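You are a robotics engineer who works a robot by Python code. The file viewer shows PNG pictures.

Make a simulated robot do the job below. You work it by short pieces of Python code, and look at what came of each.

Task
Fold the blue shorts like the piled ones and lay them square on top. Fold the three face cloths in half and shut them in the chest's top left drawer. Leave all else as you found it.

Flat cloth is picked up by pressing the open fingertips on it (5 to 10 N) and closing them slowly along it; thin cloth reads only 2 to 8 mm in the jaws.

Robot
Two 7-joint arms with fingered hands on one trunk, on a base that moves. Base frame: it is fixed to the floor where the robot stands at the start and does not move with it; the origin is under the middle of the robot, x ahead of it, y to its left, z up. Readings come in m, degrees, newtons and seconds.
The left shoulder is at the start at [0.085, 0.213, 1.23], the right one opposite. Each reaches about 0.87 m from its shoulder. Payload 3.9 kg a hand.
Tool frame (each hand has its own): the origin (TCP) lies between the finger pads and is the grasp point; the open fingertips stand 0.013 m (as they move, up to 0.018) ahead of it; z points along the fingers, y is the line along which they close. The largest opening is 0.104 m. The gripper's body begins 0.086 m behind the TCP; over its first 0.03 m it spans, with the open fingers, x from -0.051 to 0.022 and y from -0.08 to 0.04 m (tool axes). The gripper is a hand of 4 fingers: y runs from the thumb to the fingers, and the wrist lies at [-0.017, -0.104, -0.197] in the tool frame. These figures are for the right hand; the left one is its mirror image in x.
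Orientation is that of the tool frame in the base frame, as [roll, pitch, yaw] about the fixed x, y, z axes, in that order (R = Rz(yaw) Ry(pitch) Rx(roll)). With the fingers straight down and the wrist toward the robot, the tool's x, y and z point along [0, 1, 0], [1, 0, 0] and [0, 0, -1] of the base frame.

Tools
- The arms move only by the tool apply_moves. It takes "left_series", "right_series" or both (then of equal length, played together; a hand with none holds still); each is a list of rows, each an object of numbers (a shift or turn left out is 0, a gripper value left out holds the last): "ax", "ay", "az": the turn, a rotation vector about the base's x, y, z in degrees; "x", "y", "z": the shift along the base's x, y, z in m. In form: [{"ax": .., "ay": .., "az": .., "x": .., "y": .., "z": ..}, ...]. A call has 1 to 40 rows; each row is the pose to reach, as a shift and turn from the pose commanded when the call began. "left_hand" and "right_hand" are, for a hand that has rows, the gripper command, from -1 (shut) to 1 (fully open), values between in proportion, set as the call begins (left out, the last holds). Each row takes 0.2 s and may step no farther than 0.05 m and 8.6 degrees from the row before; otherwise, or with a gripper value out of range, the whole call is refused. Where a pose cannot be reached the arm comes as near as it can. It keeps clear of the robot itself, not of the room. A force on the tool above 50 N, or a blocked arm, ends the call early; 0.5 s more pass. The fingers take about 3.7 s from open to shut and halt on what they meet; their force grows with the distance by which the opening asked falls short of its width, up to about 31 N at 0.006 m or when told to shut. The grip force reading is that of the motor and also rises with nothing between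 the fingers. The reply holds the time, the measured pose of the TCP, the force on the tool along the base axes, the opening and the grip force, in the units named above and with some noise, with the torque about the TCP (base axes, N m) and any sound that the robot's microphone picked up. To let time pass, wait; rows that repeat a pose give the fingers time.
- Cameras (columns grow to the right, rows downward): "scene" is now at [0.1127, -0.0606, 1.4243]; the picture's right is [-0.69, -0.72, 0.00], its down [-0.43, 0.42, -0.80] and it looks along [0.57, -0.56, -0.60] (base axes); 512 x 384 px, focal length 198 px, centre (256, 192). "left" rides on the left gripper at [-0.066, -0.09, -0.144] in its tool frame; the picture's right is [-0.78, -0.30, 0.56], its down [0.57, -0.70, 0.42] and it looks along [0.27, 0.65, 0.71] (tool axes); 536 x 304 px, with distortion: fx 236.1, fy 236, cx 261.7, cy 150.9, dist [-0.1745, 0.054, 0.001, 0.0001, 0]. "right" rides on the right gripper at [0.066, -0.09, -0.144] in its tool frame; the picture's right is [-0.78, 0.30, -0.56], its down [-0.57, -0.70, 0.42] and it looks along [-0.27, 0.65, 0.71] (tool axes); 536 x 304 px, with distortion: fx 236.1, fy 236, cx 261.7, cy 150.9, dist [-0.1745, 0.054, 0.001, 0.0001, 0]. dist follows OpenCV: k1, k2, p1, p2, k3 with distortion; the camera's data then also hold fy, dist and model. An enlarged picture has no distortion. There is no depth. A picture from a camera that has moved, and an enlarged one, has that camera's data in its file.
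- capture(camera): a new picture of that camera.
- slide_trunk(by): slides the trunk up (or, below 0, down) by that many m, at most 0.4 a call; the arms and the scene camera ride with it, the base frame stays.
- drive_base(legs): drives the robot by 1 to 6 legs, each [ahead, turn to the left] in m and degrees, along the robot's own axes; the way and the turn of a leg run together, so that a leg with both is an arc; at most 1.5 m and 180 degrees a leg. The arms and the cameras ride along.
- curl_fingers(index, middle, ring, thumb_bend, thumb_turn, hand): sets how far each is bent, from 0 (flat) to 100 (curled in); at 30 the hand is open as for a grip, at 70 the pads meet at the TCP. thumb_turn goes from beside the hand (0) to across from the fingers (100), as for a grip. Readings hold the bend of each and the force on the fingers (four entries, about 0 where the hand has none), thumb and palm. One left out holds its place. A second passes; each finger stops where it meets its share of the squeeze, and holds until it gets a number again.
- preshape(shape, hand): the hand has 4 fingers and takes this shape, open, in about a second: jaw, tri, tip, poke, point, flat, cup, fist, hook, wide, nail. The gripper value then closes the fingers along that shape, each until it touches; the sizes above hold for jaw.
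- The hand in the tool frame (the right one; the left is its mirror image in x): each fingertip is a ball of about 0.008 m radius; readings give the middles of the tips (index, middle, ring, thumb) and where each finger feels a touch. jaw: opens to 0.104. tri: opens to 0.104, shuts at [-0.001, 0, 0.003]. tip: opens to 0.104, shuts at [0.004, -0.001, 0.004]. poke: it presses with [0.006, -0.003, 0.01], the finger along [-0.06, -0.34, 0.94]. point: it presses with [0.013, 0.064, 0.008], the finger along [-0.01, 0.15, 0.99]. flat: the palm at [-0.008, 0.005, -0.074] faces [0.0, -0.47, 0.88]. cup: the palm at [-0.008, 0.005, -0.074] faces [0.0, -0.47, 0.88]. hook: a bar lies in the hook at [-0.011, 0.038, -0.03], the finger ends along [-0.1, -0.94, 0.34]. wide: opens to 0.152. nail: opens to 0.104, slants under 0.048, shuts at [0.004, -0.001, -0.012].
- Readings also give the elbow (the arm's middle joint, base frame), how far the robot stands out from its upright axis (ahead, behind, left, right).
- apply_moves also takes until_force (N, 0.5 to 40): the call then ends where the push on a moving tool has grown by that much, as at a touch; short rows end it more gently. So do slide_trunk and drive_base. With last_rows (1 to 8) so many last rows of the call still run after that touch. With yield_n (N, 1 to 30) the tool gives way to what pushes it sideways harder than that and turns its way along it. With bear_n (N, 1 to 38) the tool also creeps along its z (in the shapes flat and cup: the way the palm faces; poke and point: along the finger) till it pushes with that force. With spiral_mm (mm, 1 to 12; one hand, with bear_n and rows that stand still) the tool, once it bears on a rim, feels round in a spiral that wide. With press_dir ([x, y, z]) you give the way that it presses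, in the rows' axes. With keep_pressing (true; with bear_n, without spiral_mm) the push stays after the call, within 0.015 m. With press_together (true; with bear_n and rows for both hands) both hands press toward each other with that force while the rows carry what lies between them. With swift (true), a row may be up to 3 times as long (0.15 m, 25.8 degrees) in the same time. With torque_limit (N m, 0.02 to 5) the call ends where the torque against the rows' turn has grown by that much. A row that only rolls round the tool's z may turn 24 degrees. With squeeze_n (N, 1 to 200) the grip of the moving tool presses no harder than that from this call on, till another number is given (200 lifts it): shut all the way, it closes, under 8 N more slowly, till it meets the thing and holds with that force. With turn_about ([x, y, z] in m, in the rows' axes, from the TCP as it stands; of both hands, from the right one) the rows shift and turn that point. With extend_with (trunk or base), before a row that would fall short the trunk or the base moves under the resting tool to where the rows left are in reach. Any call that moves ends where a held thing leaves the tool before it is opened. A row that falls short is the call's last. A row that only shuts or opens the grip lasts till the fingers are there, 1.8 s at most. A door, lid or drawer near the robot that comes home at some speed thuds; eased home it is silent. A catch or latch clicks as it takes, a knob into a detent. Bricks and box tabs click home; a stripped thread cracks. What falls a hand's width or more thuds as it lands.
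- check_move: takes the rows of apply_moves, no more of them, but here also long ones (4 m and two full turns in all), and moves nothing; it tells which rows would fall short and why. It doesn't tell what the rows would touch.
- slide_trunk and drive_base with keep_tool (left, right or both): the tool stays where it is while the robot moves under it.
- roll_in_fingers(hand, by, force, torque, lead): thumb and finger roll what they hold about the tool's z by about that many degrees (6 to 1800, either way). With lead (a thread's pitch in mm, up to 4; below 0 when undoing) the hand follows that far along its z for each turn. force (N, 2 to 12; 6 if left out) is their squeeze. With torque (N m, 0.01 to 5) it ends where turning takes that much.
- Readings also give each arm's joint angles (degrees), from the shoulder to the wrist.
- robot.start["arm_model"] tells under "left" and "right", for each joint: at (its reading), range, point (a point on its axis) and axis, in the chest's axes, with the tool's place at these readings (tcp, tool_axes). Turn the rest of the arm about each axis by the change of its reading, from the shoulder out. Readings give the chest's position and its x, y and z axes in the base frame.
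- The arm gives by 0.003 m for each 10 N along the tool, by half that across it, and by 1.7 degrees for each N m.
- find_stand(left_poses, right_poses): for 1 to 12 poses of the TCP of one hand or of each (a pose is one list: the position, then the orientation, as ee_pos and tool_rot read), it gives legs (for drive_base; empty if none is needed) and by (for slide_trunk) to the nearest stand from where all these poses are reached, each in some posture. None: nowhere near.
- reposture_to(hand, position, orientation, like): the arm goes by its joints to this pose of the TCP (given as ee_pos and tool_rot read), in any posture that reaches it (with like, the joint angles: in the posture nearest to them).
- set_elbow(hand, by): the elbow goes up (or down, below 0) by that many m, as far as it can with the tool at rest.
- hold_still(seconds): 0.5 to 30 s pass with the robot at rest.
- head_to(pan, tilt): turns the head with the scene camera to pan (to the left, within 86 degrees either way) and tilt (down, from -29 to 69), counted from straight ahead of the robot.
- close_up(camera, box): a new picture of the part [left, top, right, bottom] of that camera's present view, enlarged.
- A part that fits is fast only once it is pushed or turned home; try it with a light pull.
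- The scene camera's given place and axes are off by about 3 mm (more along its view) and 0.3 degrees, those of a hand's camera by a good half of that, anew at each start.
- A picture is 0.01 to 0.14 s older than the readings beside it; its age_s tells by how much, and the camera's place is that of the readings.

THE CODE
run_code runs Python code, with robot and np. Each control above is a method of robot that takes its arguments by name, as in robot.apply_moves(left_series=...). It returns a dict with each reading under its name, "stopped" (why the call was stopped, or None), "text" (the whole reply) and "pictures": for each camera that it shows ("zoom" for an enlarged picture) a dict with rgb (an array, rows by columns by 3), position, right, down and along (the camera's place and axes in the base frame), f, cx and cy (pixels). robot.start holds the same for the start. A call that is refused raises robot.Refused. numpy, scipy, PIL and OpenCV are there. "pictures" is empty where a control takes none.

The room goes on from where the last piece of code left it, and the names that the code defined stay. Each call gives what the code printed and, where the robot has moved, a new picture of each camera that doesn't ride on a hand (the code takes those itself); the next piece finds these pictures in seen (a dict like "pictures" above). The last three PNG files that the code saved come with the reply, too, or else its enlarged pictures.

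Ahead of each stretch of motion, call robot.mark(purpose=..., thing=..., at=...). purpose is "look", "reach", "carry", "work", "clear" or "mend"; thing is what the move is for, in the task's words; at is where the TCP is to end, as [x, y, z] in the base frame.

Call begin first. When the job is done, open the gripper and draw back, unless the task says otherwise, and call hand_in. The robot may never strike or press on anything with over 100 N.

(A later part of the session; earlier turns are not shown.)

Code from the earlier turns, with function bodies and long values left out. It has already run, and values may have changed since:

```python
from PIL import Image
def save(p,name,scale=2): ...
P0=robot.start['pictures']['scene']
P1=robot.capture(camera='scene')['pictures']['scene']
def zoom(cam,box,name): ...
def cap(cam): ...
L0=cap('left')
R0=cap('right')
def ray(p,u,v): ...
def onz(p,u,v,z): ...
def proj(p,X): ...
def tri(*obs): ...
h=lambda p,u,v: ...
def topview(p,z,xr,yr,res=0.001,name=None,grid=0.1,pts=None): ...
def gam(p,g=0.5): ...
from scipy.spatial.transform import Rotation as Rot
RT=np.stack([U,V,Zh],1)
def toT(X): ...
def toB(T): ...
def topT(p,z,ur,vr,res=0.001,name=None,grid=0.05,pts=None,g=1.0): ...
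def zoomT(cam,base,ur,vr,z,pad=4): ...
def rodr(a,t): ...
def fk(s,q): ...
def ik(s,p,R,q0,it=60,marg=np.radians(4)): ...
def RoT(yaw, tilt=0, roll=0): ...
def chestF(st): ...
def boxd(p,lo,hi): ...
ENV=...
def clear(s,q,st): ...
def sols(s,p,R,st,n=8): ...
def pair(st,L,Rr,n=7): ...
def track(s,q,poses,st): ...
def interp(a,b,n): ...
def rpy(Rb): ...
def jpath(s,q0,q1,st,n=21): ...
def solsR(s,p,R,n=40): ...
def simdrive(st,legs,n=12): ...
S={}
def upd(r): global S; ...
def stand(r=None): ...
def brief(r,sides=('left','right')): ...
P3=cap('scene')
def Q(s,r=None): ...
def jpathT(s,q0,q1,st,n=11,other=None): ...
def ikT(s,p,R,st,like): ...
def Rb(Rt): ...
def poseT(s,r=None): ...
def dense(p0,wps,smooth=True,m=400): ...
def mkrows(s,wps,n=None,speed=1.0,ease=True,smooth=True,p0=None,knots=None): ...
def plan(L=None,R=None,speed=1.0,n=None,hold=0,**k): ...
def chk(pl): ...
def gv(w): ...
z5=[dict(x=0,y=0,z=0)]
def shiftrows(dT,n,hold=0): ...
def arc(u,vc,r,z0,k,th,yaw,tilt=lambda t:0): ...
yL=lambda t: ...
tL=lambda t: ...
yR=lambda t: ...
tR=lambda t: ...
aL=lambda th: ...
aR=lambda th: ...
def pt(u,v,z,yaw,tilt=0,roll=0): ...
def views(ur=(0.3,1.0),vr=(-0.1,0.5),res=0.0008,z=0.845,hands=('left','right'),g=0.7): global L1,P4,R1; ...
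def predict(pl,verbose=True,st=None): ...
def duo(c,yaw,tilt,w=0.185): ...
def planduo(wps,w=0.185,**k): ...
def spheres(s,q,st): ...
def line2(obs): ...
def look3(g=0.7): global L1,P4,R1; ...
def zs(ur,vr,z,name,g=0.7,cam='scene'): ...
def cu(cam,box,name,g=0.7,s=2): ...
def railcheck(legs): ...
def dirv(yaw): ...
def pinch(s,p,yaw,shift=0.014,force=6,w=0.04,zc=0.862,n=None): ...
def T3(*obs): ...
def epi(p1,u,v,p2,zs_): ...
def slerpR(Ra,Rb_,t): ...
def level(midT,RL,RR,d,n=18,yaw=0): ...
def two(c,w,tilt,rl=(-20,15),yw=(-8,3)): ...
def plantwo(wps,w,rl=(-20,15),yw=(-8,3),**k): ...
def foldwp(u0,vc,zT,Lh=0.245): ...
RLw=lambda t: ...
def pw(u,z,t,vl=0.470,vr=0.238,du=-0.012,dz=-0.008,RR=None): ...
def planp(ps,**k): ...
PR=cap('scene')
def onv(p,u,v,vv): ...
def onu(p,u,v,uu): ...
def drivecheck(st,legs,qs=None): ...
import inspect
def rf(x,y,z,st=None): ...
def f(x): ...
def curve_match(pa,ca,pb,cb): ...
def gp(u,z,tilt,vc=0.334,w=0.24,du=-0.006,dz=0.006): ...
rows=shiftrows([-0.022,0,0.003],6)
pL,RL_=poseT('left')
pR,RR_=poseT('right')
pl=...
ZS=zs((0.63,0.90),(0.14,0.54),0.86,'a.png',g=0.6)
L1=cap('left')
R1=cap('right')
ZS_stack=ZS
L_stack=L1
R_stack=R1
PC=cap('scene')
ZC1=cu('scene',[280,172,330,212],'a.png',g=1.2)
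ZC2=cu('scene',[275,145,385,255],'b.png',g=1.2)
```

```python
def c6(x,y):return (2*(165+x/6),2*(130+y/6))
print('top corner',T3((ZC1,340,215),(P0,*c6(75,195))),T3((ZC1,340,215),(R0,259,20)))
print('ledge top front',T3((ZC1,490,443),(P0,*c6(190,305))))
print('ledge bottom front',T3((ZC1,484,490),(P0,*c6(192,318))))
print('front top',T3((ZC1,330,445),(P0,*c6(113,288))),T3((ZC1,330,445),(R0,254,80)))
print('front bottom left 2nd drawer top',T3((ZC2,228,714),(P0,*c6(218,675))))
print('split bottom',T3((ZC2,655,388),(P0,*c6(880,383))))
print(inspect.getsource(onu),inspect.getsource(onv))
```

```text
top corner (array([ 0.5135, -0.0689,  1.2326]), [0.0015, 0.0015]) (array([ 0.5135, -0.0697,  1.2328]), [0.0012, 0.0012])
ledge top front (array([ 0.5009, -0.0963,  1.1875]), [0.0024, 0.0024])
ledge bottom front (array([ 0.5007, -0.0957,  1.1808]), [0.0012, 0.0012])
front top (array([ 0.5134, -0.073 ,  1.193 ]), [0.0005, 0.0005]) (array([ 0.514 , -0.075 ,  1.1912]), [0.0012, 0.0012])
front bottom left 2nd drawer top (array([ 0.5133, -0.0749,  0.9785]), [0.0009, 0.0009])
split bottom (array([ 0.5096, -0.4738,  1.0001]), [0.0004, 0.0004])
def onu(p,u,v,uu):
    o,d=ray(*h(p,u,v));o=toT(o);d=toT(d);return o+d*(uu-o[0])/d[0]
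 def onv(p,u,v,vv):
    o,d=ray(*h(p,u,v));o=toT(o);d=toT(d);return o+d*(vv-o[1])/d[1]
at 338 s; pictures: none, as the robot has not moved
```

```python
print('top corner',onu(ZC1,338,218,0.5135).round(4),'under',onu(ZC1,328,328,0.5135).round(4))
print('front top corner',onu(ZC1,328,445,0.5135).round(4))
a=onu(ZC1,424,416,0.5135);b=onu(ZC1,418,462,0.5135);print('ledge root top/bot',a.round(4),b.round(4))
print('ledge front',onv(ZC1,488,446,a[1]).round(4),onv(ZC1,484,491,a[1]).round(4))
f_=onu(ZC1,328,445,0.5135);print('front back edge',onv(ZC1,258,407,f_[1]).round(4))
print('front bottom',onu(ZC2,234,690,0.5135).round(4),onu(ZC2,655,388,0.5135).round(4),onu(ZC2,738,103,0.5135).round(4),'ledge right end',onu(ZC2,743,125,0.497).round(4))
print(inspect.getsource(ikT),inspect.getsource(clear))
for s in ('left','right'):print(robot.start['arm_model'][s]['range'])
```

```text
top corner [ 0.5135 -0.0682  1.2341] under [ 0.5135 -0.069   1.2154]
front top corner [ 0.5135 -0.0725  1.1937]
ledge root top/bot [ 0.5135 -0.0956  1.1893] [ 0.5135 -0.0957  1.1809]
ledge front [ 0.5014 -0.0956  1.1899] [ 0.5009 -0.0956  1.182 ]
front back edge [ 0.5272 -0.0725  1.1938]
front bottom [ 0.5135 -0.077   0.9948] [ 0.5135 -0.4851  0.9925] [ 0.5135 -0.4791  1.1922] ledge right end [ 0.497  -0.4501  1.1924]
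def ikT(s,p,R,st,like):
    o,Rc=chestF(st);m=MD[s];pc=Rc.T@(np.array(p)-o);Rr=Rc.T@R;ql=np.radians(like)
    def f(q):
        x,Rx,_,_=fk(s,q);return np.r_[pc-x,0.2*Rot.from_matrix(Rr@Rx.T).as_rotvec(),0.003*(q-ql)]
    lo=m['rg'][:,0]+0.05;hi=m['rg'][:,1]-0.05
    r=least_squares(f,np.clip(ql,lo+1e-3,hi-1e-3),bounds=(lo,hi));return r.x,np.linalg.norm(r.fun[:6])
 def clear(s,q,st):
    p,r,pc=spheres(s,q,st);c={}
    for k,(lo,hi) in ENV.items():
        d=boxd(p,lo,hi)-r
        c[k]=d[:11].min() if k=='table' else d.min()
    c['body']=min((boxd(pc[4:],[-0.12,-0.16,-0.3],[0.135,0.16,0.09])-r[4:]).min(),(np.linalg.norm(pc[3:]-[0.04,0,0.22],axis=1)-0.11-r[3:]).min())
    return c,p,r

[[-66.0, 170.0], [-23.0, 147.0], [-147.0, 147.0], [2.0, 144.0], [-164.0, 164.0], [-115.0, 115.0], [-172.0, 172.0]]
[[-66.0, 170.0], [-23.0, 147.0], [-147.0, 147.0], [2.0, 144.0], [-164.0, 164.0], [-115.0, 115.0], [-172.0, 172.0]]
at 338 s; pictures: none, as the robot has not moved
```

```python
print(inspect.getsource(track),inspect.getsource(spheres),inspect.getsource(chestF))
print(robot.start['arm_model']['right']['slides'])
print([l for l in S['text'].split('\n') if 'trunk' in l or 'stands out' in l or 'ahead' in l])
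def poseAt(s,q,st):
    o,Rc=chestF(st);x,R,_,_=fk(s,q);return o+Rc@x,Rc@R
def simpath(s,q,st,wps,n=None,verbose=True,**k):
    p0=poseAt(s,q,st);rows=mkrows(s,wps,n=n,p0=p0,**k);ps=[]
    for r in rows:
        dp=RT.T@np.array([r.get(k,0) for k in 'xyz']);rv=RT.T@np.radians([r.get(k,0) for k in ('ax','ay','az')])
        ps.append((p0[0]+dp,Rot.from_rotvec(rv).as_matrix()@p0[1]))
    tr=track(s,q,ps,st)
    if verbose:
        c={k:round(float(min(t[2][k] for t in tr)),3) for k in tr[0][2]}
        print(' ',s,len(rows),'q',np.degrees(tr[-1][0]).round(),'elb',tr[-1][3][4].round(2),'err',round(max(t[1] for t in tr),3),{k:v for k,v in c.items() if v<0.15})
    return tr[-1][0],tr
Rh=RoT(0,86,0)
for leg in ([-0.15,-35],[-0.10,-35],[-0.12,-25],[-0.08,-45]):
    e,c=drivecheck(stand(),[leg]);print(leg,e,{k:v for k,v in c.items() if v<0.15})
    st=tuple(e);print('  hand',poseAt('right',Q('right'),st)[0].round(3))
    q,_=simpath('right',Q('right'),st,[([0.45,-0.22,1.185],Rh)])
    q,_=simpath('right',q,st,[([0.501,-0.22,1.185],Rh)])
    q,_=simpath('right',q,st,[([0.18,-0.22,1.185],Rh)])
```

```text
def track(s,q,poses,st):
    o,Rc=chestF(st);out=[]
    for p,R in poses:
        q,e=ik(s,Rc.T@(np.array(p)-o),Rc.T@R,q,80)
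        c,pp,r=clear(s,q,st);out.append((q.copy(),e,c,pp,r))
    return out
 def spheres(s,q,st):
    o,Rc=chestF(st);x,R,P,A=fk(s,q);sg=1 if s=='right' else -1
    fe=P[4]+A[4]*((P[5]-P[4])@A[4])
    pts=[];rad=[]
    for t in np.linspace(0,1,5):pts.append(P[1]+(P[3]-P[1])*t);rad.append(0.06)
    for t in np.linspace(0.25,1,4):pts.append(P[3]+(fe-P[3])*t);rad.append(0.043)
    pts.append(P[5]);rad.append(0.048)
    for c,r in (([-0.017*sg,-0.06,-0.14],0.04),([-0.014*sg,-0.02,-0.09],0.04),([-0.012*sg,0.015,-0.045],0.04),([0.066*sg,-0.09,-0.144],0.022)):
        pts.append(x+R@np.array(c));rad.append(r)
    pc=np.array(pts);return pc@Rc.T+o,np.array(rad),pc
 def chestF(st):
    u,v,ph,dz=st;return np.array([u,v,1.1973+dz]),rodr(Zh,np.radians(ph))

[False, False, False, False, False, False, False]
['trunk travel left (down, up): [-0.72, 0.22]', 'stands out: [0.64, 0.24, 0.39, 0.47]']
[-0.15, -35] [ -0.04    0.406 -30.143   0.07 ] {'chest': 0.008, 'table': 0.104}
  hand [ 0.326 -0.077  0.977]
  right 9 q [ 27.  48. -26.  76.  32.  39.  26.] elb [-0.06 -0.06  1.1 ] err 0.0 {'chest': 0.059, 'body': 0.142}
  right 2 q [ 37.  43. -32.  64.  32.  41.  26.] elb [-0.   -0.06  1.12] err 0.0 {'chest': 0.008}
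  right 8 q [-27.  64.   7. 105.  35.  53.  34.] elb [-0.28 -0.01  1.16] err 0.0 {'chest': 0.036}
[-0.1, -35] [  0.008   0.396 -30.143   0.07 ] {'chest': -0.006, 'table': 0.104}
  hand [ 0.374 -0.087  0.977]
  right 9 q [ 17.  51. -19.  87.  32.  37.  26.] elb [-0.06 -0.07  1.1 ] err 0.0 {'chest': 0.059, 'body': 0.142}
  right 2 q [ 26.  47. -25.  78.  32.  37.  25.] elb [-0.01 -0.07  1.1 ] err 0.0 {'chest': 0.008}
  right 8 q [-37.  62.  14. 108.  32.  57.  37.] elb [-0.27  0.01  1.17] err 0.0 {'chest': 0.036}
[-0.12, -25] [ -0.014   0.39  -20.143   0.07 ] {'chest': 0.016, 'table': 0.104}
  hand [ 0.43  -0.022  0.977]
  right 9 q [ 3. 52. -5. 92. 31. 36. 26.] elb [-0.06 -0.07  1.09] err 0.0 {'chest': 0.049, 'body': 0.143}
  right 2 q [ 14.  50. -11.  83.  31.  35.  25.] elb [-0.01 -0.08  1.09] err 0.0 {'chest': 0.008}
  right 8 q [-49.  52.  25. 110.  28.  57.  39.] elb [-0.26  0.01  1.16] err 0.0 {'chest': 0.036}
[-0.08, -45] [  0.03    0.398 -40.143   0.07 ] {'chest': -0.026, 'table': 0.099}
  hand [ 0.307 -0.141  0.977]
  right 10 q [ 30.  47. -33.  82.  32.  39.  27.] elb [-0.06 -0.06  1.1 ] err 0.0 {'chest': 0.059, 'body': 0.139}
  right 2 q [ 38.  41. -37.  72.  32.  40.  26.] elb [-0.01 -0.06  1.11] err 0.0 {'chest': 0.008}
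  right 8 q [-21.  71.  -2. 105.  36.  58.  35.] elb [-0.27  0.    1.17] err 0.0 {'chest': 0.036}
at 338 s; pictures: none, as the robot has not moved
```

```python
for legs in ([[-0.09,0],[-0.06,-33]],[[-0.11,0],[-0.04,-33]],[[-0.12,-5],[-0.03,-28]],[[-0.14,0],[0,-32]]):
    e,c=drivecheck(stand(),legs);print(legs,e,{k:v for k,v in c.items() if v<0.15})
    st=tuple(e);print('  hand',poseAt('right',Q('right'),st)[0].round(3),poseAt('left',Q('left'),st)[0].round(3))
    q,_=simpath('right',Q('right'),st,[([0.45,-0.22,1.185],Rh)])
    q,_=simpath('right',q,st,[([0.501,-0.22,1.185],Rh)])
    q,_=simpath('right',q,st,[([0.16,-0.22,1.185],Rh)])
```

```text
[[-0.09, 0], [-0.06, -33]] [ -0.044   0.378 -28.143   0.07 ] {'chest': 0.024, 'table': 0.104}
  hand [ 0.339 -0.092  0.977] [0.49  0.144 0.977]
  right 9 q [ 21.  46. -20.  84.  29.  34.  24.] elb [-0.07 -0.08  1.09] err 0.0 {'chest': 0.059, 'body': 0.141}
  right 2 q [ 31.  42. -25.  73.  30.  36.  24.] elb [-0.02 -0.08  1.09] err 0.0 {'chest': 0.008}
  right 9 q [-36.  58.  15. 111.  29.  52.  36.] elb [-0.3  -0.01  1.15] err 0.0 {'chest': 0.034}
[[-0.11, 0], [-0.04, -33]] [ -0.044   0.373 -28.143   0.07 ] {'chest': 0.024, 'table': 0.104}
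  hand [ 0.339 -0.097  0.977] [0.49  0.139 0.977]
  right 9 q [ 20.  45. -19.  85.  29.  33.  24.] elb [-0.07 -0.08  1.08] err 0.0 {'chest': 0.059, 'body': 0.141}
  right 2 q [ 30.  41. -24.  74.  29.  35.  23.] elb [-0.02 -0.08  1.09] err 0.0 {'chest': 0.008}
  right 9 q [-37.  57.  15. 112.  29.  51.  36.] elb [-0.3  -0.01  1.14] err 0.0 {'chest': 0.034}
[[-0.12, -5], [-0.03, -28]] [ -0.045   0.376 -28.143   0.07 ] {'chest': 0.029, 'table': 0.104}
  hand [ 0.338 -0.094  0.977] [0.489 0.142 0.977]
  right 9 q [ 21.  45. -19.  84.  29.  34.  24.] elb [-0.07 -0.08  1.08] err 0.0 {'chest': 0.059, 'body': 0.141}
  right 2 q [ 31.  41. -25.  73.  29.  35.  23.] elb [-0.02 -0.08  1.09] err 0.0 {'chest': 0.008}
  right 9 q [-36.  57.  14. 112.  29.  52.  36.] elb [-0.3  -0.01  1.15] err 0.0 {'chest': 0.034}
[[-0.14, 0], [0, -32]] [ -0.035   0.362 -27.143   0.07 ] {'chest': 0.026, 'table': 0.104}
  hand [ 0.356 -0.101  0.977] [0.503 0.137 0.977]
  right 9 q [ 16.  45. -16.  89.  28.  32.  23.] elb [-0.07 -0.09  1.07] err 0.0 {'chest': 0.059, 'body': 0.14}
  right 2 q [ 26.  41. -21.  79.  28.  33.  22.] elb [-0.02 -0.09  1.08] err 0.0 {'chest': 0.008}
  right 9 q [-41.  54.  17. 115.  27.  52.  37.] elb [-0.3  -0.01  1.14] err 0.0 {'chest': 0.034}
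at 338 s; pictures: none, as the robot has not moved
```

```python
legs=[[-0.18,-3],[0,-26]]
e,c=drivecheck(stand(),legs);print(legs,e,{k:v for k,v in c.items() if v<0.15})
st=tuple(e)
q,_=simpath('right',Q('right'),st,[([0.45,-0.22,1.185],Rh)])
q,_=simpath('right',q,st,[([0.501,-0.22,1.185],Rh)])
q,_=simpath('right',q,st,[([0.16,-0.22,1.185],Rh)])
if min(c.values())>0.05:
    robot.mark(purpose='reach',thing='top left drawer of the chest',at=[float(x) for x in toB([0.501,-0.22,1.185])])
    upd(robot.drive_base(legs=legs));brief(S)
    pl=plan(R=[([0.455,-0.22,1.186],Rh)],speed=0.9)
    res=predict(pl)
    if chk(pl):
        upd(robot.apply_moves(**pl,right_hand=gv(0.03)));brief(S,('right',))
    look3(0.9)
```

```text
[[-0.18, -3], [0, -26]] [ -0.076   0.363 -24.143   0.07 ] {'chest': 0.057, 'table': 0.104}
  right 9 q [ 19.  44. -15.  84.  27.  32.  23.] elb [-0.07 -0.09  1.08] err 0.0 {'chest': 0.059, 'body': 0.141}
  right 2 q [ 29.  40. -21.  73.  28.  34.  22.] elb [-0.02 -0.09  1.09] err 0.0 {'chest': 0.008}
  right 9 q [-38.  52.  17. 114.  27.  48.  35.] elb [-0.32 -0.02  1.13] err 0.0 {'chest': 0.034}
t 341.2 stopped None stand [ -0.077   0.363 -24.585   0.07 ]
left T [0.471  0.1621 0.9771] rot [151.5, 19.4, 27.8] F [0.6, -0.4, 0.3] open 0.041 grip 0.0 q [6.2, 22.2, -28.8, 115.2, 14.7, -41.5, 30.4] elb [0.17 0.6  1.  ]
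right T [ 0.334  -0.0821  0.9762] rot [151.7, -16.1, 59.8] F [0.4, -0.4, 0.6] open 0.0406 grip 0.0 q [-9.8, 36.8, -12.3, 123.5, 18.5, -36.4, 34.2] elb [-0.2  -0.01  1.03]
right end q [ 21.  43. -16.  82.  27.  32.  23.] elb [-0.06 -0.09  1.08] err 0.0 {'chest': 0.054, 'back': 0.609, 'left': 0.812, 'table': 0.231, 'rear': 0.401, 'rwall': 0.794, 'rwall2': 0.608, 'towels': 0.76, 'fuse': 0.713, 'rail': 0.732, 'body': 0.14}
10 rows: every row is in reach
t 343.8 stopped None stand [ -0.077   0.363 -24.597   0.07 ]
right T [ 0.4541 -0.2198  1.1868] rot [94.0, 0.0, 75.7] F [0.1, -1.9, 3.2] open 0.0301 grip 0.0 q [21.0, 42.8, -16.1, 82.3, 26.6, 31.9, 23.6] elb [-0.07 -0.09  1.08]
["right joints allow a turn about the tool's z of: [60.0, -250.0]"]
at 344 s; pictures: scene, l.png, r.png, a.png
```

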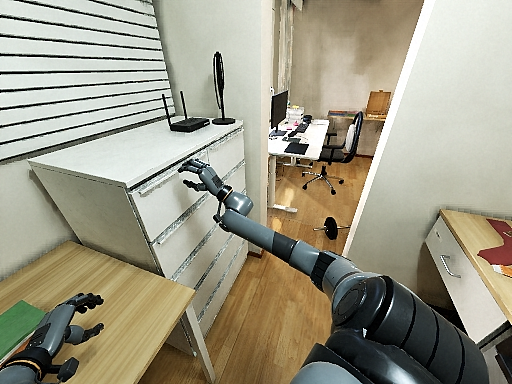

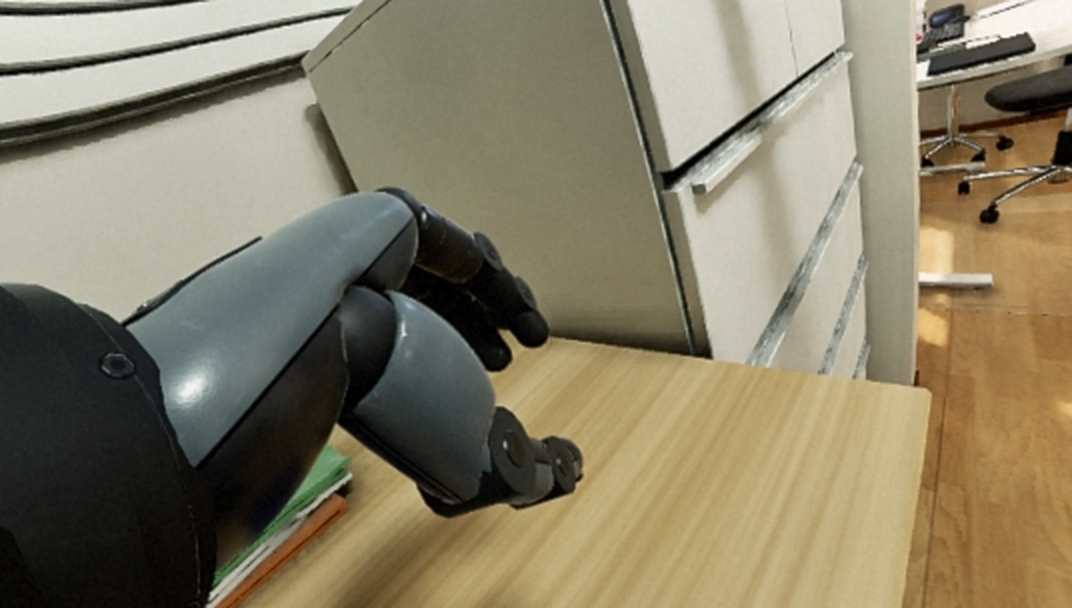

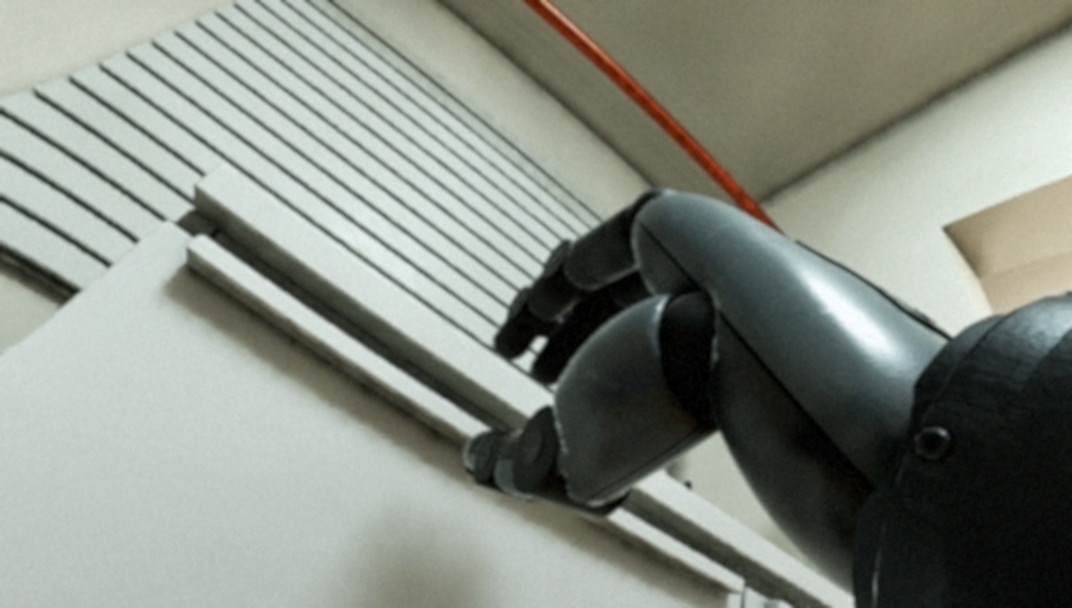

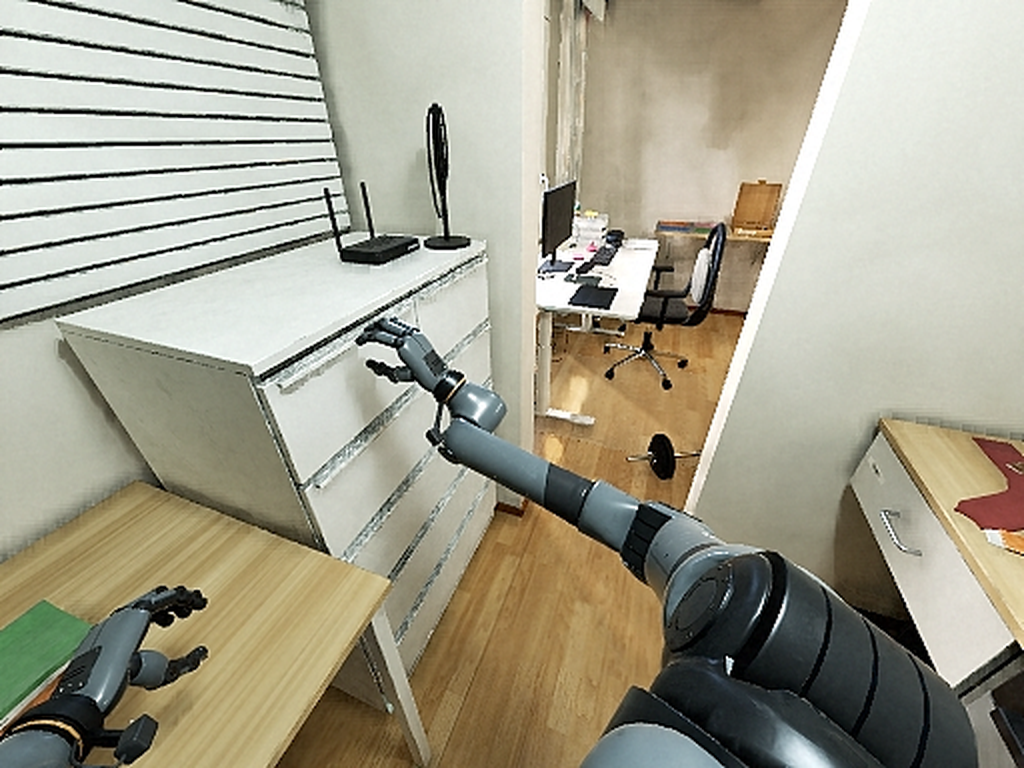

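```python
ZS=cu('scene',[125,150,215,205],'a.png',g=1.0)
ZR=cu('right',[70,70,300,260],'r.png',g=0.7)
p,R=poseT('right')
for a in S['right_fingertips']:
    X=p+R@np.array(a);print(np.round(X,4),proj(ZS,toB(X))*2,proj(ZR,toB(X))*2)
for X in ([0.5005,-0.0956,1.1895],[0.5005,-0.0956,1.181],[0.5135,-0.0956,1.181],[0.5005,-0.2,1.1895],[0.5005,-0.2,1.181],[0.5135,-0.0685,1.233]):
    print(X,proj(ZS,toB(X))*2,proj(ZR,toB(X))*2)
```

```text
[ 0.4597 -0.2112  1.2094] [[581.8012 310.4128]] [[776.3227 315.8903]]
[ 0.4592 -0.2305  1.2095] [[625.7973 283.7762]] [[827.8379 350.6581]]
[ 0.4571 -0.2505  1.2098] [[673.8271 257.8533]] [[882.2568 383.3505]]
[ 0.4554 -0.2201  1.1627] [[644.7305 437.4495]] [[748.2062 476.6731]]
[0.5005, -0.0956, 1.1895] [[178.334  535.6986]] [[344.2815 186.7697]]
[0.5005, -0.0956, 1.181] [[188.1925 562.9271]] [[320.8597 207.9178]]
[0.5135, -0.0956, 1.181] [[150.9117 553.8604]] [[320.8394 228.0462]]
[0.5005, -0.2, 1.1895] [[459.9452 364.6781]] [[659.7027 385.8965]]
[0.5005, -0.2, 1.181] [[466.7467 389.7259]] [[647.2479 409.1408]]
[0.5135, -0.0685, 1.233] [[ -6.1669 429.5959]] [[362.437  63.293]]
at 344 s; pictures: a.png, r.png
```

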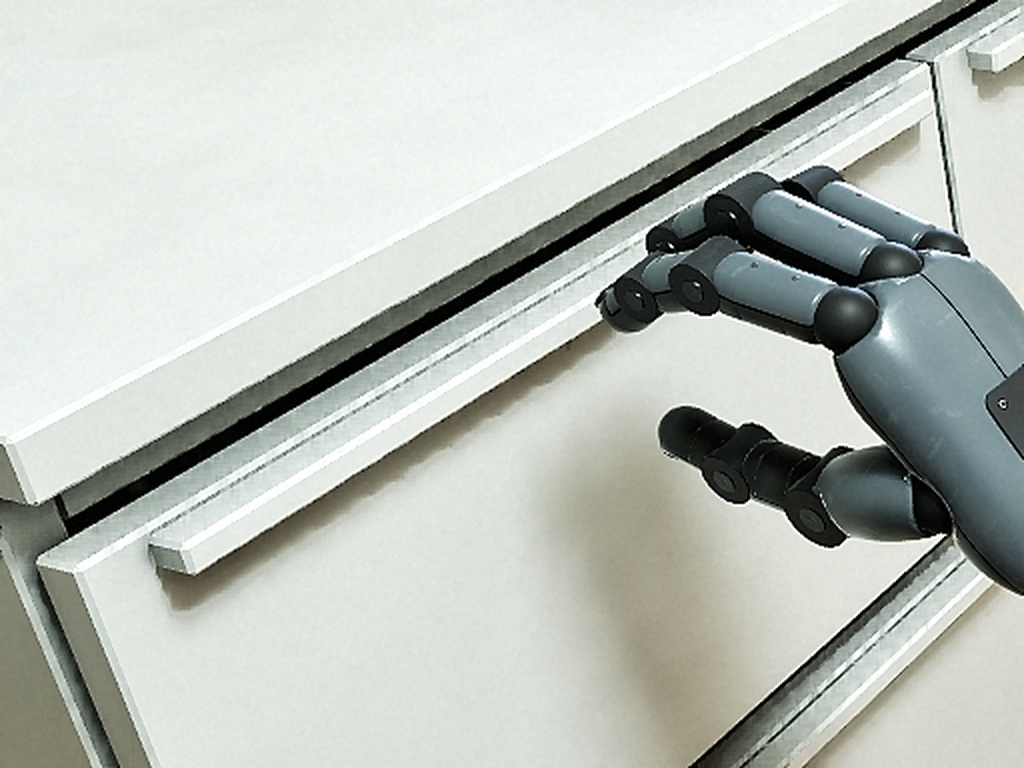

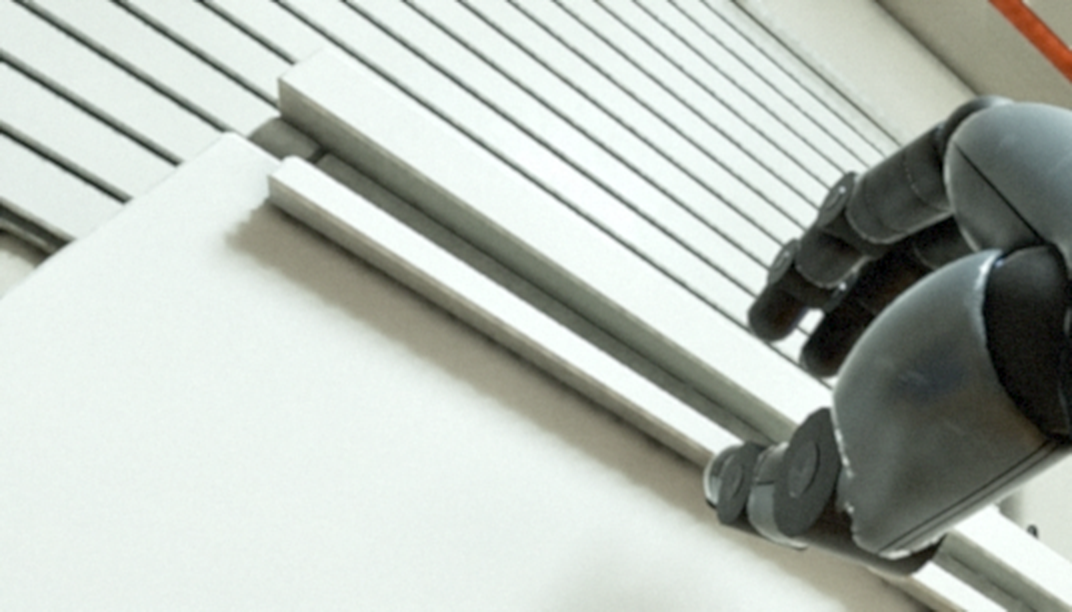

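```python
Rh=RoT(0,90,0)
pl=plan(R=[([0.488,-0.22,1.1858],Rh)],n=3)
if chk(pl):
    upd(robot.apply_moves(**pl,right_hand=gv(0.021)))
    upd(robot.apply_moves(right_series=shiftrows([0.024,0,0],8),until_force=2.5));brief(S,('right',));print(S['right_finger forces'])
ZS=cu('scene',[155,150,215,195],'a.png',g=1.0)
ZR=cu('right',[180,120,330,260],'r.png',g=0.7)
```

```text
3 rows: every row is in reach
t 346.8 stopped stopped in row 7 (right hand): the force on the tool changed by as much as was asked; the commanded pose now lies on the row's line, as far along as the tool got stand [ -0.077   0.363 -24.601   0.07 ]
right T [ 0.5051 -0.2203  1.1846] rot [90.2, 0.0, 75.9] F [-0.2, -2.2, 3.3] open 0.0208 grip 0.0 q [32.2, 37.3, -21.7, 66.8, 27.1, 39.8, 22.3] elb [-0.   -0.08  1.09]
["right joints allow a turn about the tool's z of: [60.0, -250.0]", "stopped in row 7 (right hand): the force on the tool changed by as much as was asked; the commanded pose now lies on the row's line, as far along as the tool got"]
[0.0, 0.1, 0.1, 0.1, 0.5, 0.0]
at 347 s; pictures: scene, a.png, r.png
```

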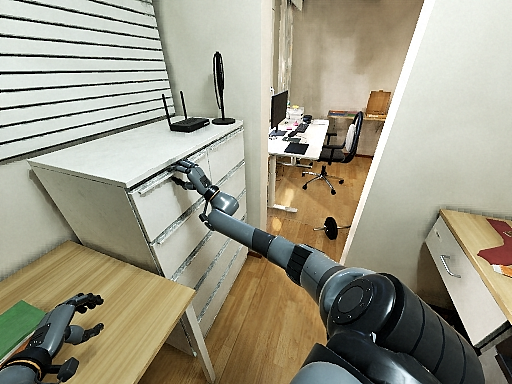

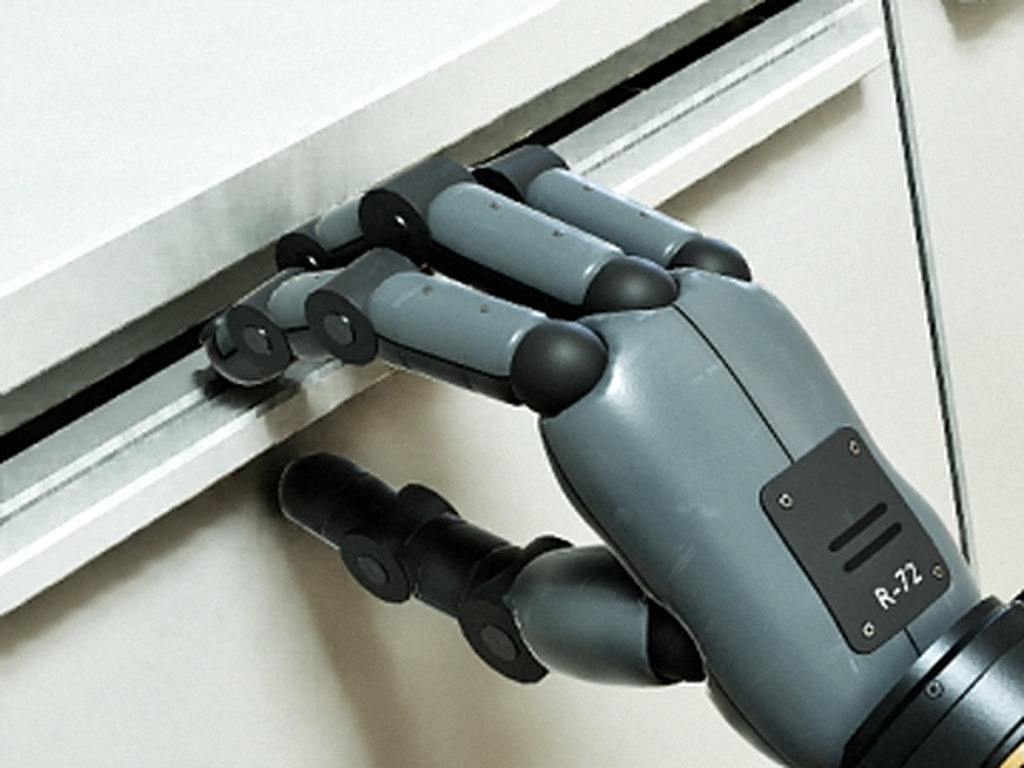

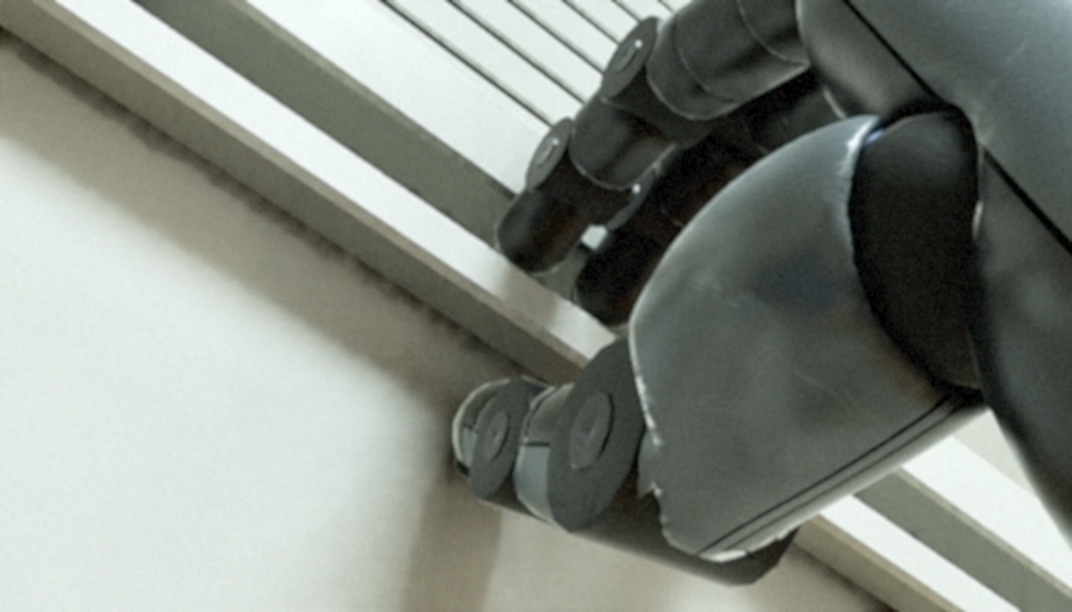

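```python
robot.mark(purpose='work',thing='top left drawer, pull open',at=[float(x) for x in toB([0.21,-0.22,1.185])])
upd(robot.apply_moves(right_series=z5,right_hand=-1));brief(S,('right',));print(S['right_finger forces'],S['right_fingertips'])
p0,_=poseT('right')
if S['right_gripper_opening' if 'right_gripper_opening' in S else [k for k in S if k.startswith('right') and 'open' in k][0]]>0.003:
    pl=plan(R=[(p0+[-0.22,0,0],poseT('right')[1])],n=14)
    upd(robot.apply_moves(**pl,yield_n=8));brief(S,('right',));print(S['right_finger forces']);print(S['text'][:300])
ZS=cu('scene',[125,140,275,250],'a.png',g=0.8)
```

```text
t 348.3 stopped None stand [ -0.077   0.363 -24.593   0.07 ]
right T [ 0.5051 -0.2197  1.186 ] rot [90.0, 0.0, 75.9] F [0.2, -2.2, 5.4] open 0.0045 grip 31.3 q [32.2, 37.3, -21.7, 66.7, 27.1, 39.9, 22.3] elb [-0.   -0.08  1.09]
["right joints allow a turn about the tool's z of: [60.0, -250.0]"]
[19.1, 7.5, 3.9, 0.1, 28.7, 0.1] [[0.0077, 0.011, 0.0052], [-0.0113, 0.0119, 0.0027], [-0.0297, 0.0126, 0.0002], [-0.0013, -0.0091, 0.0023]]
t 351.5 stopped None stand [ -0.077   0.362 -24.609   0.07 ]
right T [ 0.2862 -0.2231  1.1849] rot [90.1, -0.1, 75.6] F [1.6, -6.8, 4.4] open 0.0035 grip 30.8 q [-9.7, 48.3, 1.0, 103.8, 25.5, 39.8, 28.6] elb [-0.21 -0.06  1.07]
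["right joints allow a turn about the tool's z of: [70.0, -250.0]"]
[19.0, 7.0, 3.7, 0.0, 28.8, 0.1]
t: 351.5
left_ee_pos: [0.4961, 0.039, 0.9768]
left_tool_rot: [151.5, 19.5, 27.8]
left_contact_force: [0.5, -0.6, 0.4]
left_wrist_torque: [0.09, 0.03, -0.04]
left_opening: 0.041
left_gripper_force: 0.1
left_shape: jaw
left_bend: [55.0, 55.0, 54.0, 54.0, 100.0]
left_finger forces: [0.1, 0.1, 0.0, 0.1,
at 352 s; pictures: scene, a.png
```

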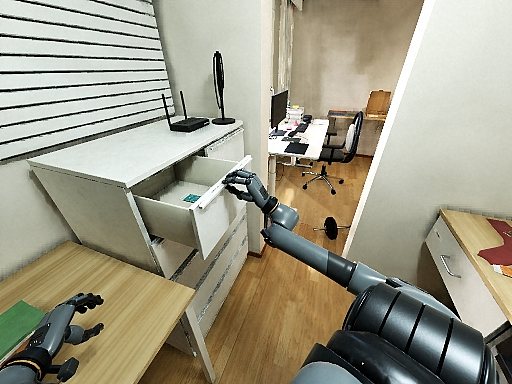

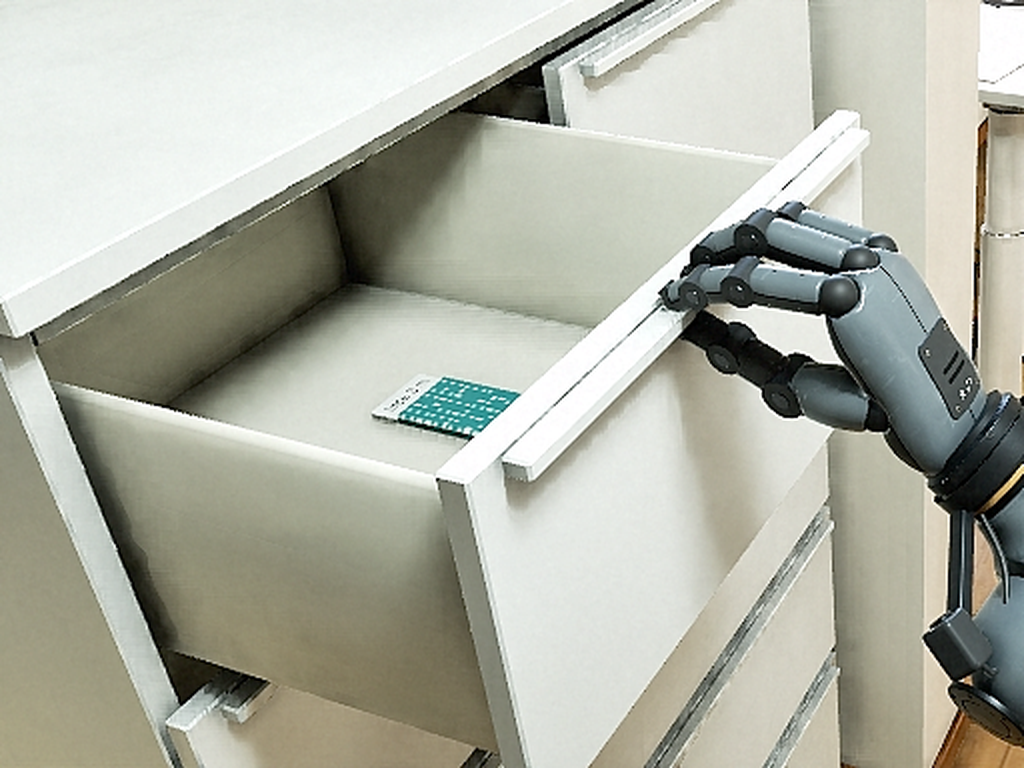

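```python
uf=0.5135-0.219
a=onu(ZS,467,481,uf);print('front TL',a.round(3));print('front TR',onu(ZS,858,114,uf).round(3))
b=onu(ZS,440,476,uf+0.016);print('left side top at front',b.round(3))
c=onu(ZS,778,160,uf+0.016);print('right side top at front',c.round(3))
for vv in (-0.455,-0.46):
    print('floor back right',onv(ZS,350,282,vv).round(3),'floor right',onv(ZS,590,328,vv).round(3),'side top',onv(ZS,465,114,vv).round(3),onv(ZS,778,160,vv).round(3))
print('left side',onv(ZS,50,382,-0.09).round(3),onv(ZS,438,482,-0.09).round(3),onv(ZS,165,650,-0.088).round(3))
for px in ((372,413),(420,377),(520,392),(470,436)):print('card',toT(onz(*h(ZS,*px),1.02)).round(3))
```

```text
front TL [ 0.294 -0.071  1.193]
front TR [ 0.294 -0.471  1.191]
left side top at front [ 0.31  -0.075  1.188]
right side top at front [ 0.31  -0.388  1.192]
floor back right [ 0.711 -0.455  1.003] floor right [ 0.499 -0.455  1.005] side top [ 0.575 -0.455  1.158] [ 0.343 -0.455  1.16 ]
floor back right [ 0.716 -0.46   0.999] floor right [ 0.503 -0.46   1.002] side top [ 0.579 -0.46   1.156] [ 0.345 -0.46   1.157]
left side [ 0.534 -0.09   1.172] [ 0.326 -0.09   1.17 ] [ 0.524 -0.088  1.013]
card [ 0.558 -0.294  1.02 ]
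card [ 0.556 -0.339  1.02 ]
card [ 0.484 -0.347  1.02 ]
card [ 0.485 -0.294  1.02 ]
at 352 s; pictures: none, as the robot has not moved
```

```python
p0,R0h=poseT('right')
pl=plan(R=[(p0+[-0.10,0,0],R0h)],n=10,ease=False)
predict(pl)
if chk(pl):
    upd(robot.apply_moves(**pl,until_force=7));brief(S,('right',));print(S['right_finger forces'])
ZS=cu('scene',[125,140,295,268],'a.png',g=0.8)
```

```text
right end q [-29.  50.  12. 111.  25.  48.  34.] elb [-0.29 -0.03  1.1 ] err 0.0 {'chest': 0.234, 'back': 0.789, 'left': 0.81, 'table': 0.315, 'rear': 0.352, 'rwall': 0.679, 'rwall2': 0.632, 'towels': 0.668, 'fuse': 0.711, 'rail': 0.73, 'body': 0.221}
10 rows: every row is in reach
t 355.9 stopped None stand [ -0.076   0.361 -24.605   0.07 ]
right T [ 0.1866 -0.2239  1.1847] rot [90.0, -0.3, 75.2] F [2.0, -10.9, 5.4] open 0.0035 grip 30.9 q [-28.5, 48.8, 12.2, 111.1, 24.3, 47.2, 34.1] elb [-0.29 -0.02  1.1 ]
["right joints allow a turn about the tool's z of: [90.0, -360.0]"]
[19.0, 7.2, 3.8, 0.0, 28.1, 0.0]
at 356 s; pictures: scene, a.png
```

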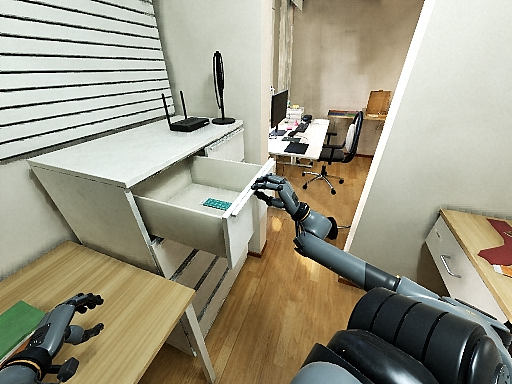

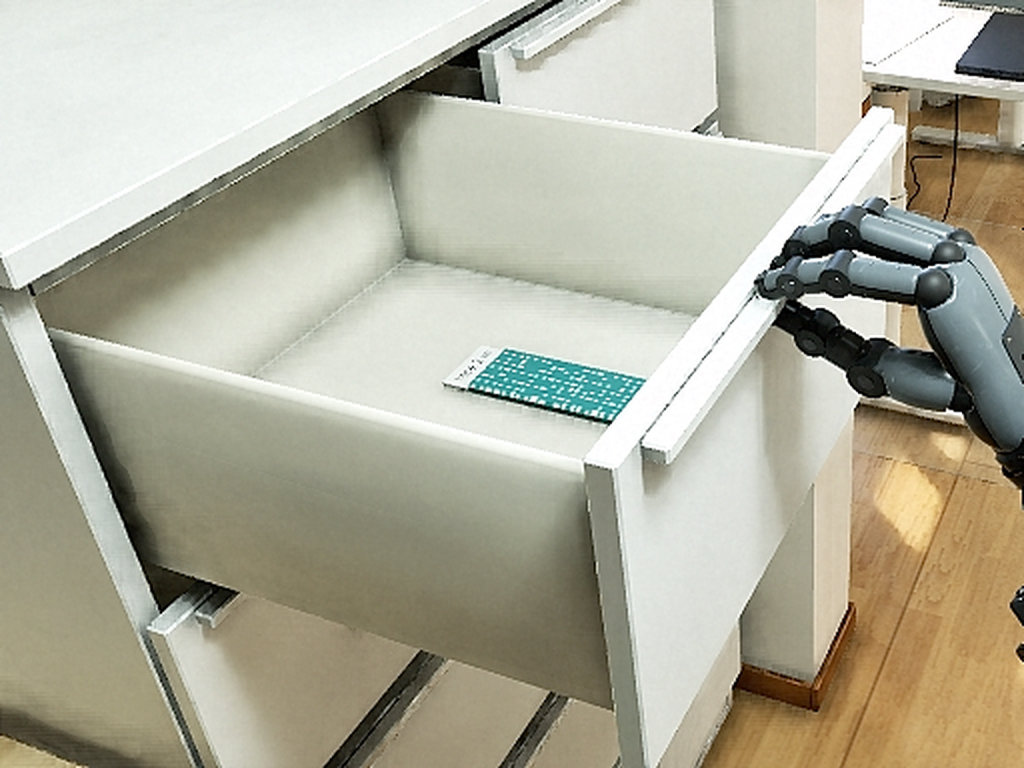

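```python
print('green far right',T3((ZS_stack,835,245),(L_stack,795,261)),T3((ZS_stack,835,245),(R_stack,496,388)))
print('green far left',T3((ZS_stack,283,203),(R_stack,190,231)))
print('green near left',T3((ZS_stack,245,418),(R_stack,25,289)),'near right',T3((ZS_stack,871,474),(L_stack,938,314)))
print('white far left',toT(onz(*h(ZS_stack,238,230),0.858)))
ENV['dfront']=([0.18,-0.475,0.99],[0.21,-0.07,1.195]);ENV['dleft']=([0.21,-0.095,0.99],[0.52,-0.08,1.172]);ENV['dright']=([0.21,-0.465,0.99],[0.52,-0.45,1.172])
def ikc(s,p,R,st,like):
    q,e=ikT(s,p,R,st,like);c,pp,r=clear(s,q,st);print(' ',s,np.degrees(q).round(),'e',round(e,4),'elb',pp[4].round(2),{k:round(float(v),3) for k,v in c.items() if v<0.1});return q
for st in ((0.104,0.374,5,0.07),(0.17,0.38,5,0.07),(0.17,0.38,5,0.0),(0.20,0.38,3,0.07)):
    print(st)
    for tl in (-15,-30):
        ikc('left',[0.825,0.43,0.868],RoT(2,tl),st,[30,18,-25,80,25,-50,28]);ikc('right',[0.83,0.24,0.868],RoT(2,tl),st,[25,32,-20,90,30,-50,30])
```

```text
green far right (array([0.8426, 0.1848, 0.8706]), [0.0017, 0.0017]) (array([0.8141, 0.1982, 0.8947]), [0.0061, 0.0061])
green far left (array([0.7913, 0.4554, 0.905 ]), [0.0047, 0.0047])
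green near left (array([0.6789, 0.4549, 0.8903]), [0.0005, 0.0005]) near right (array([0.7135, 0.1787, 0.8595]), [0.0014, 0.0014])
white far left [0.8208 0.4797 0.858 ]
(0.104, 0.374, 5, 0.07)
  left [ 74.  -0. -77.  21.  68. -52.  39.] e 0.0054 elb [0.44 0.53 1.18] {}
  right [ 48.  21. -32.  54.  31. -69.  29.] e 0.0001 elb [0.44 0.13 1.11] {}
  left [ 78.   1. -86.  21.  86. -58.  35.] e 0.0403 elb [0.45 0.54 1.2 ] {}
  right [ 71.  17. -69.  21.  77. -65.  20.] e 0.0095 elb [0.49 0.19 1.19] {}
(0.17, 0.38, 5, 0.07)
  left [ 48.   3. -38.  57.  18. -75.  41.] e 0.0001 elb [0.46 0.59 1.09] {}
  right [ 34.  27. -31.  79.  27. -77.  35.] e 0.0 elb [0.46 0.08 1.07] {'chest': 0.096}
  left [ 69.  -3. -46.  22.  46. -72.  32.] e 0.0012 elb [0.5  0.53 1.17] {}
  right [ 46.  22. -31.  60.  38. -85.  28.] e 0.0001 elb [0.5  0.12 1.1 ] {}
(0.17, 0.38, 5, 0.0)
  left [ 50.   5. -35.  66.  20. -85.  41.] e 0.0001 elb [0.47 0.6  1.03] {}
  right [ 37.  30. -29.  86.  31. -86.  36.] e 0.0 elb [0.47 0.07 1.01] {'chest': 0.082, 'dleft': 0.093}
  left [ 65.   0. -33.  41.  33. -87.  34.] e 0.0002 elb [0.5  0.56 1.09] {}
  right [ 47.  26. -29.  69.  40. -95.  31.] e 0.0001 elb [0.51 0.11 1.04] {}
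(0.2, 0.38, 3, 0.07)
  left [ 39.   7. -37.  71.  14. -80.  43.] e 0.0 elb [0.47 0.61 1.06] {'body': 0.094}
  right [ 31.  27. -33.  85.  26. -79.  37.] e 0.0 elb [0.47 0.07 1.06] {'chest': 0.082, 'dleft': 0.092}
  left [ 52.   3. -34.  52.  28. -86.  37.] e 0.0001 elb [0.51 0.58 1.1 ] {}
  right [ 41.  23. -32.  69.  37. -88.  31.] e 0.0001 elb [0.51 0.1  1.08] {}
at 356 s; pictures: none, as the robot has not moved
```

```python
for st in ((-0.06,-0.27,0,0.28),(-0.06,-0.10,-15,0.28),(-0.04,0.03,-28,0.28),(0.0,0.12,-40,0.28)):
    print(st)
    for u,z,tl in ((0.42,1.04,-15),(0.33,1.15,0),(0.34,1.36,10)):
        ikc('left',[u,-0.18,z],RoT(0,tl),st,[20,25,-25,100,25,-60,28]);ikc('right',[u,-0.365,z],RoT(0,tl),st,[25,32,-20,90,30,-60,30])
```

```text
(-0.06, -0.27, 0, 0.28)
  left [ 10.  20. -40. 107.   6. -85.  45.] e 0.0 elb [0.09 0.03 1.21] {'chest': 0.019, 'dfront': -0.014, 'dleft': 0.009, 'body': 0.066}
  right [ 11.  24. -42. 108.   9. -84.  48.] e 0.0001 elb [ 0.09 -0.59  1.21] {'chest': 0.019, 'dfront': -0.011, 'dright': 0.012, 'body': 0.079}
  left [ -6.  26. -48. 138. -16. -91.  49.] e 0.0001 elb [-0.    0.06  1.21] {'dfront': 0.06, 'dleft': 0.037, 'body': -0.001}
  right [ -3.  31. -48. 139. -13. -91.  53.] e 0.0001 elb [ 0.01 -0.62  1.22] {'dfront': 0.061, 'dright': 0.037, 'body': 0.015}
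  left [   8.  -20.  -41.  141.  -45. -112.    8.] e 0.0089 elb [ 0.07 -0.17  1.22] {'dfront': 0.056, 'body': -0.069}
  right [  59.   52.  -45.  141.   53. -112.   82.] e 0.0735 elb [ 0.25 -0.66  1.42] {}
(-0.06, -0.1, -15, 0.28)
  left [ 12.  11. -42. 100.  -3. -90.  61.] e 0.0001 elb [0.16 0.1  1.2 ] {'chest': 0.019, 'dfront': 0.002, 'dleft': 0.016, 'body': 0.036}
  right [ 18.  29. -38. 100.  24. -76.  30.] e 0.0 elb [ 0.03 -0.48  1.24] {'chest': 0.019, 'dfront': 0.004, 'dright': 0.031}
  left [   3.   11.  -57.  124.  -27. -103.   64.] e 0.0001 elb [0.11 0.12 1.19] {'dfront': 0.033, 'dleft': 0.037, 'body': -0.016}
  right [ -3.  41. -31. 137.  14. -76.  34.] e 0.0001 elb [-0.08 -0.51  1.25] {'dfront': 0.07, 'dright': 0.037, 'body': 0.088}
  left [  10.  -20.  -50.  129.  -56. -112.   29.] e 0.0115 elb [ 0.09 -0.04  1.22] {'dfront': 0.039, 'dleft': 0.076, 'body': -0.066}
  right [  19.  -20.  -11.  141.  -18. -112.  -13.] e 0.0125 elb [ 0.08 -0.25  1.23] {'dfront': 0.044, 'body': -0.018}
(-0.04, 0.03, -28, 0.28)
  left [ 16.   5. -41.  92.  -7. -94.  72.] e 0.0001 elb [0.22 0.14 1.2 ] {'chest': 0.019, 'dfront': 0.038, 'dleft': 0.013, 'body': 0.014}
  right [ 29.  27. -38.  86.  35. -71.  12.] e 0.0 elb [ 0.02 -0.37  1.26] {'chest': 0.019, 'dfront': 0.018, 'dright': 0.031}
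  left [  11.    2.  -56.  111.  -29. -110.   76.] e 0.0001 elb [0.18 0.14 1.2 ] {'dfront': 0.036, 'dleft': 0.037, 'body': -0.015}
  right [  8.  45. -26. 125.  35. -69.  18.] e 0.0 elb [-0.12 -0.4   1.27] {'dfront': 0.07, 'dright': 0.037}
  left [  15.  -20.  -49.  118.  -58. -112.   45.] e 0.028 elb [0.14 0.05 1.23] {'dfront': 0.067, 'dleft': 0.094, 'body': -0.044}
  right [ 23.  46.  -8. 137.  50. -88.  23.] e 0.0 elb [-0.06 -0.43  1.3 ] {}
(0.0, 0.12, -40, 0.28)
  left [ 17.   2. -39.  89.  -9. -97.  81.] e 0.0001 elb [0.27 0.17 1.21] {'chest': 0.019, 'dfront': 0.056, 'dleft': 0.012, 'body': 0.008}
  right [ 39.  21. -39.  71.  42. -68.  -4.] e 0.0001 elb [ 0.03 -0.28  1.28] {'chest': 0.019, 'dfront': 0.032, 'dright': 0.031}
  left [  12.   -8.  -51.  101.  -36. -112.   80.] e 0.0001 elb [0.21 0.15 1.2 ] {'dfront': 0.042, 'dleft': 0.037, 'body': -0.052}
  right [ 19.  42. -27. 113.  47. -68.   2.] e 0.0 elb [-0.11 -0.31  1.28] {'dfront': 0.07, 'dright': 0.037}
  left [  18.  -20.  -47.  111.  -61. -112.   54.] e 0.0438 elb [0.19 0.09 1.23] {'dfront': 0.091, 'body': -0.032}
  right [ 32.  44. -10. 123.  59. -83.   8.] e 0.0 elb [-0.07 -0.34  1.32] {}
at 356 s; pictures: none, as the robot has not moved
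```

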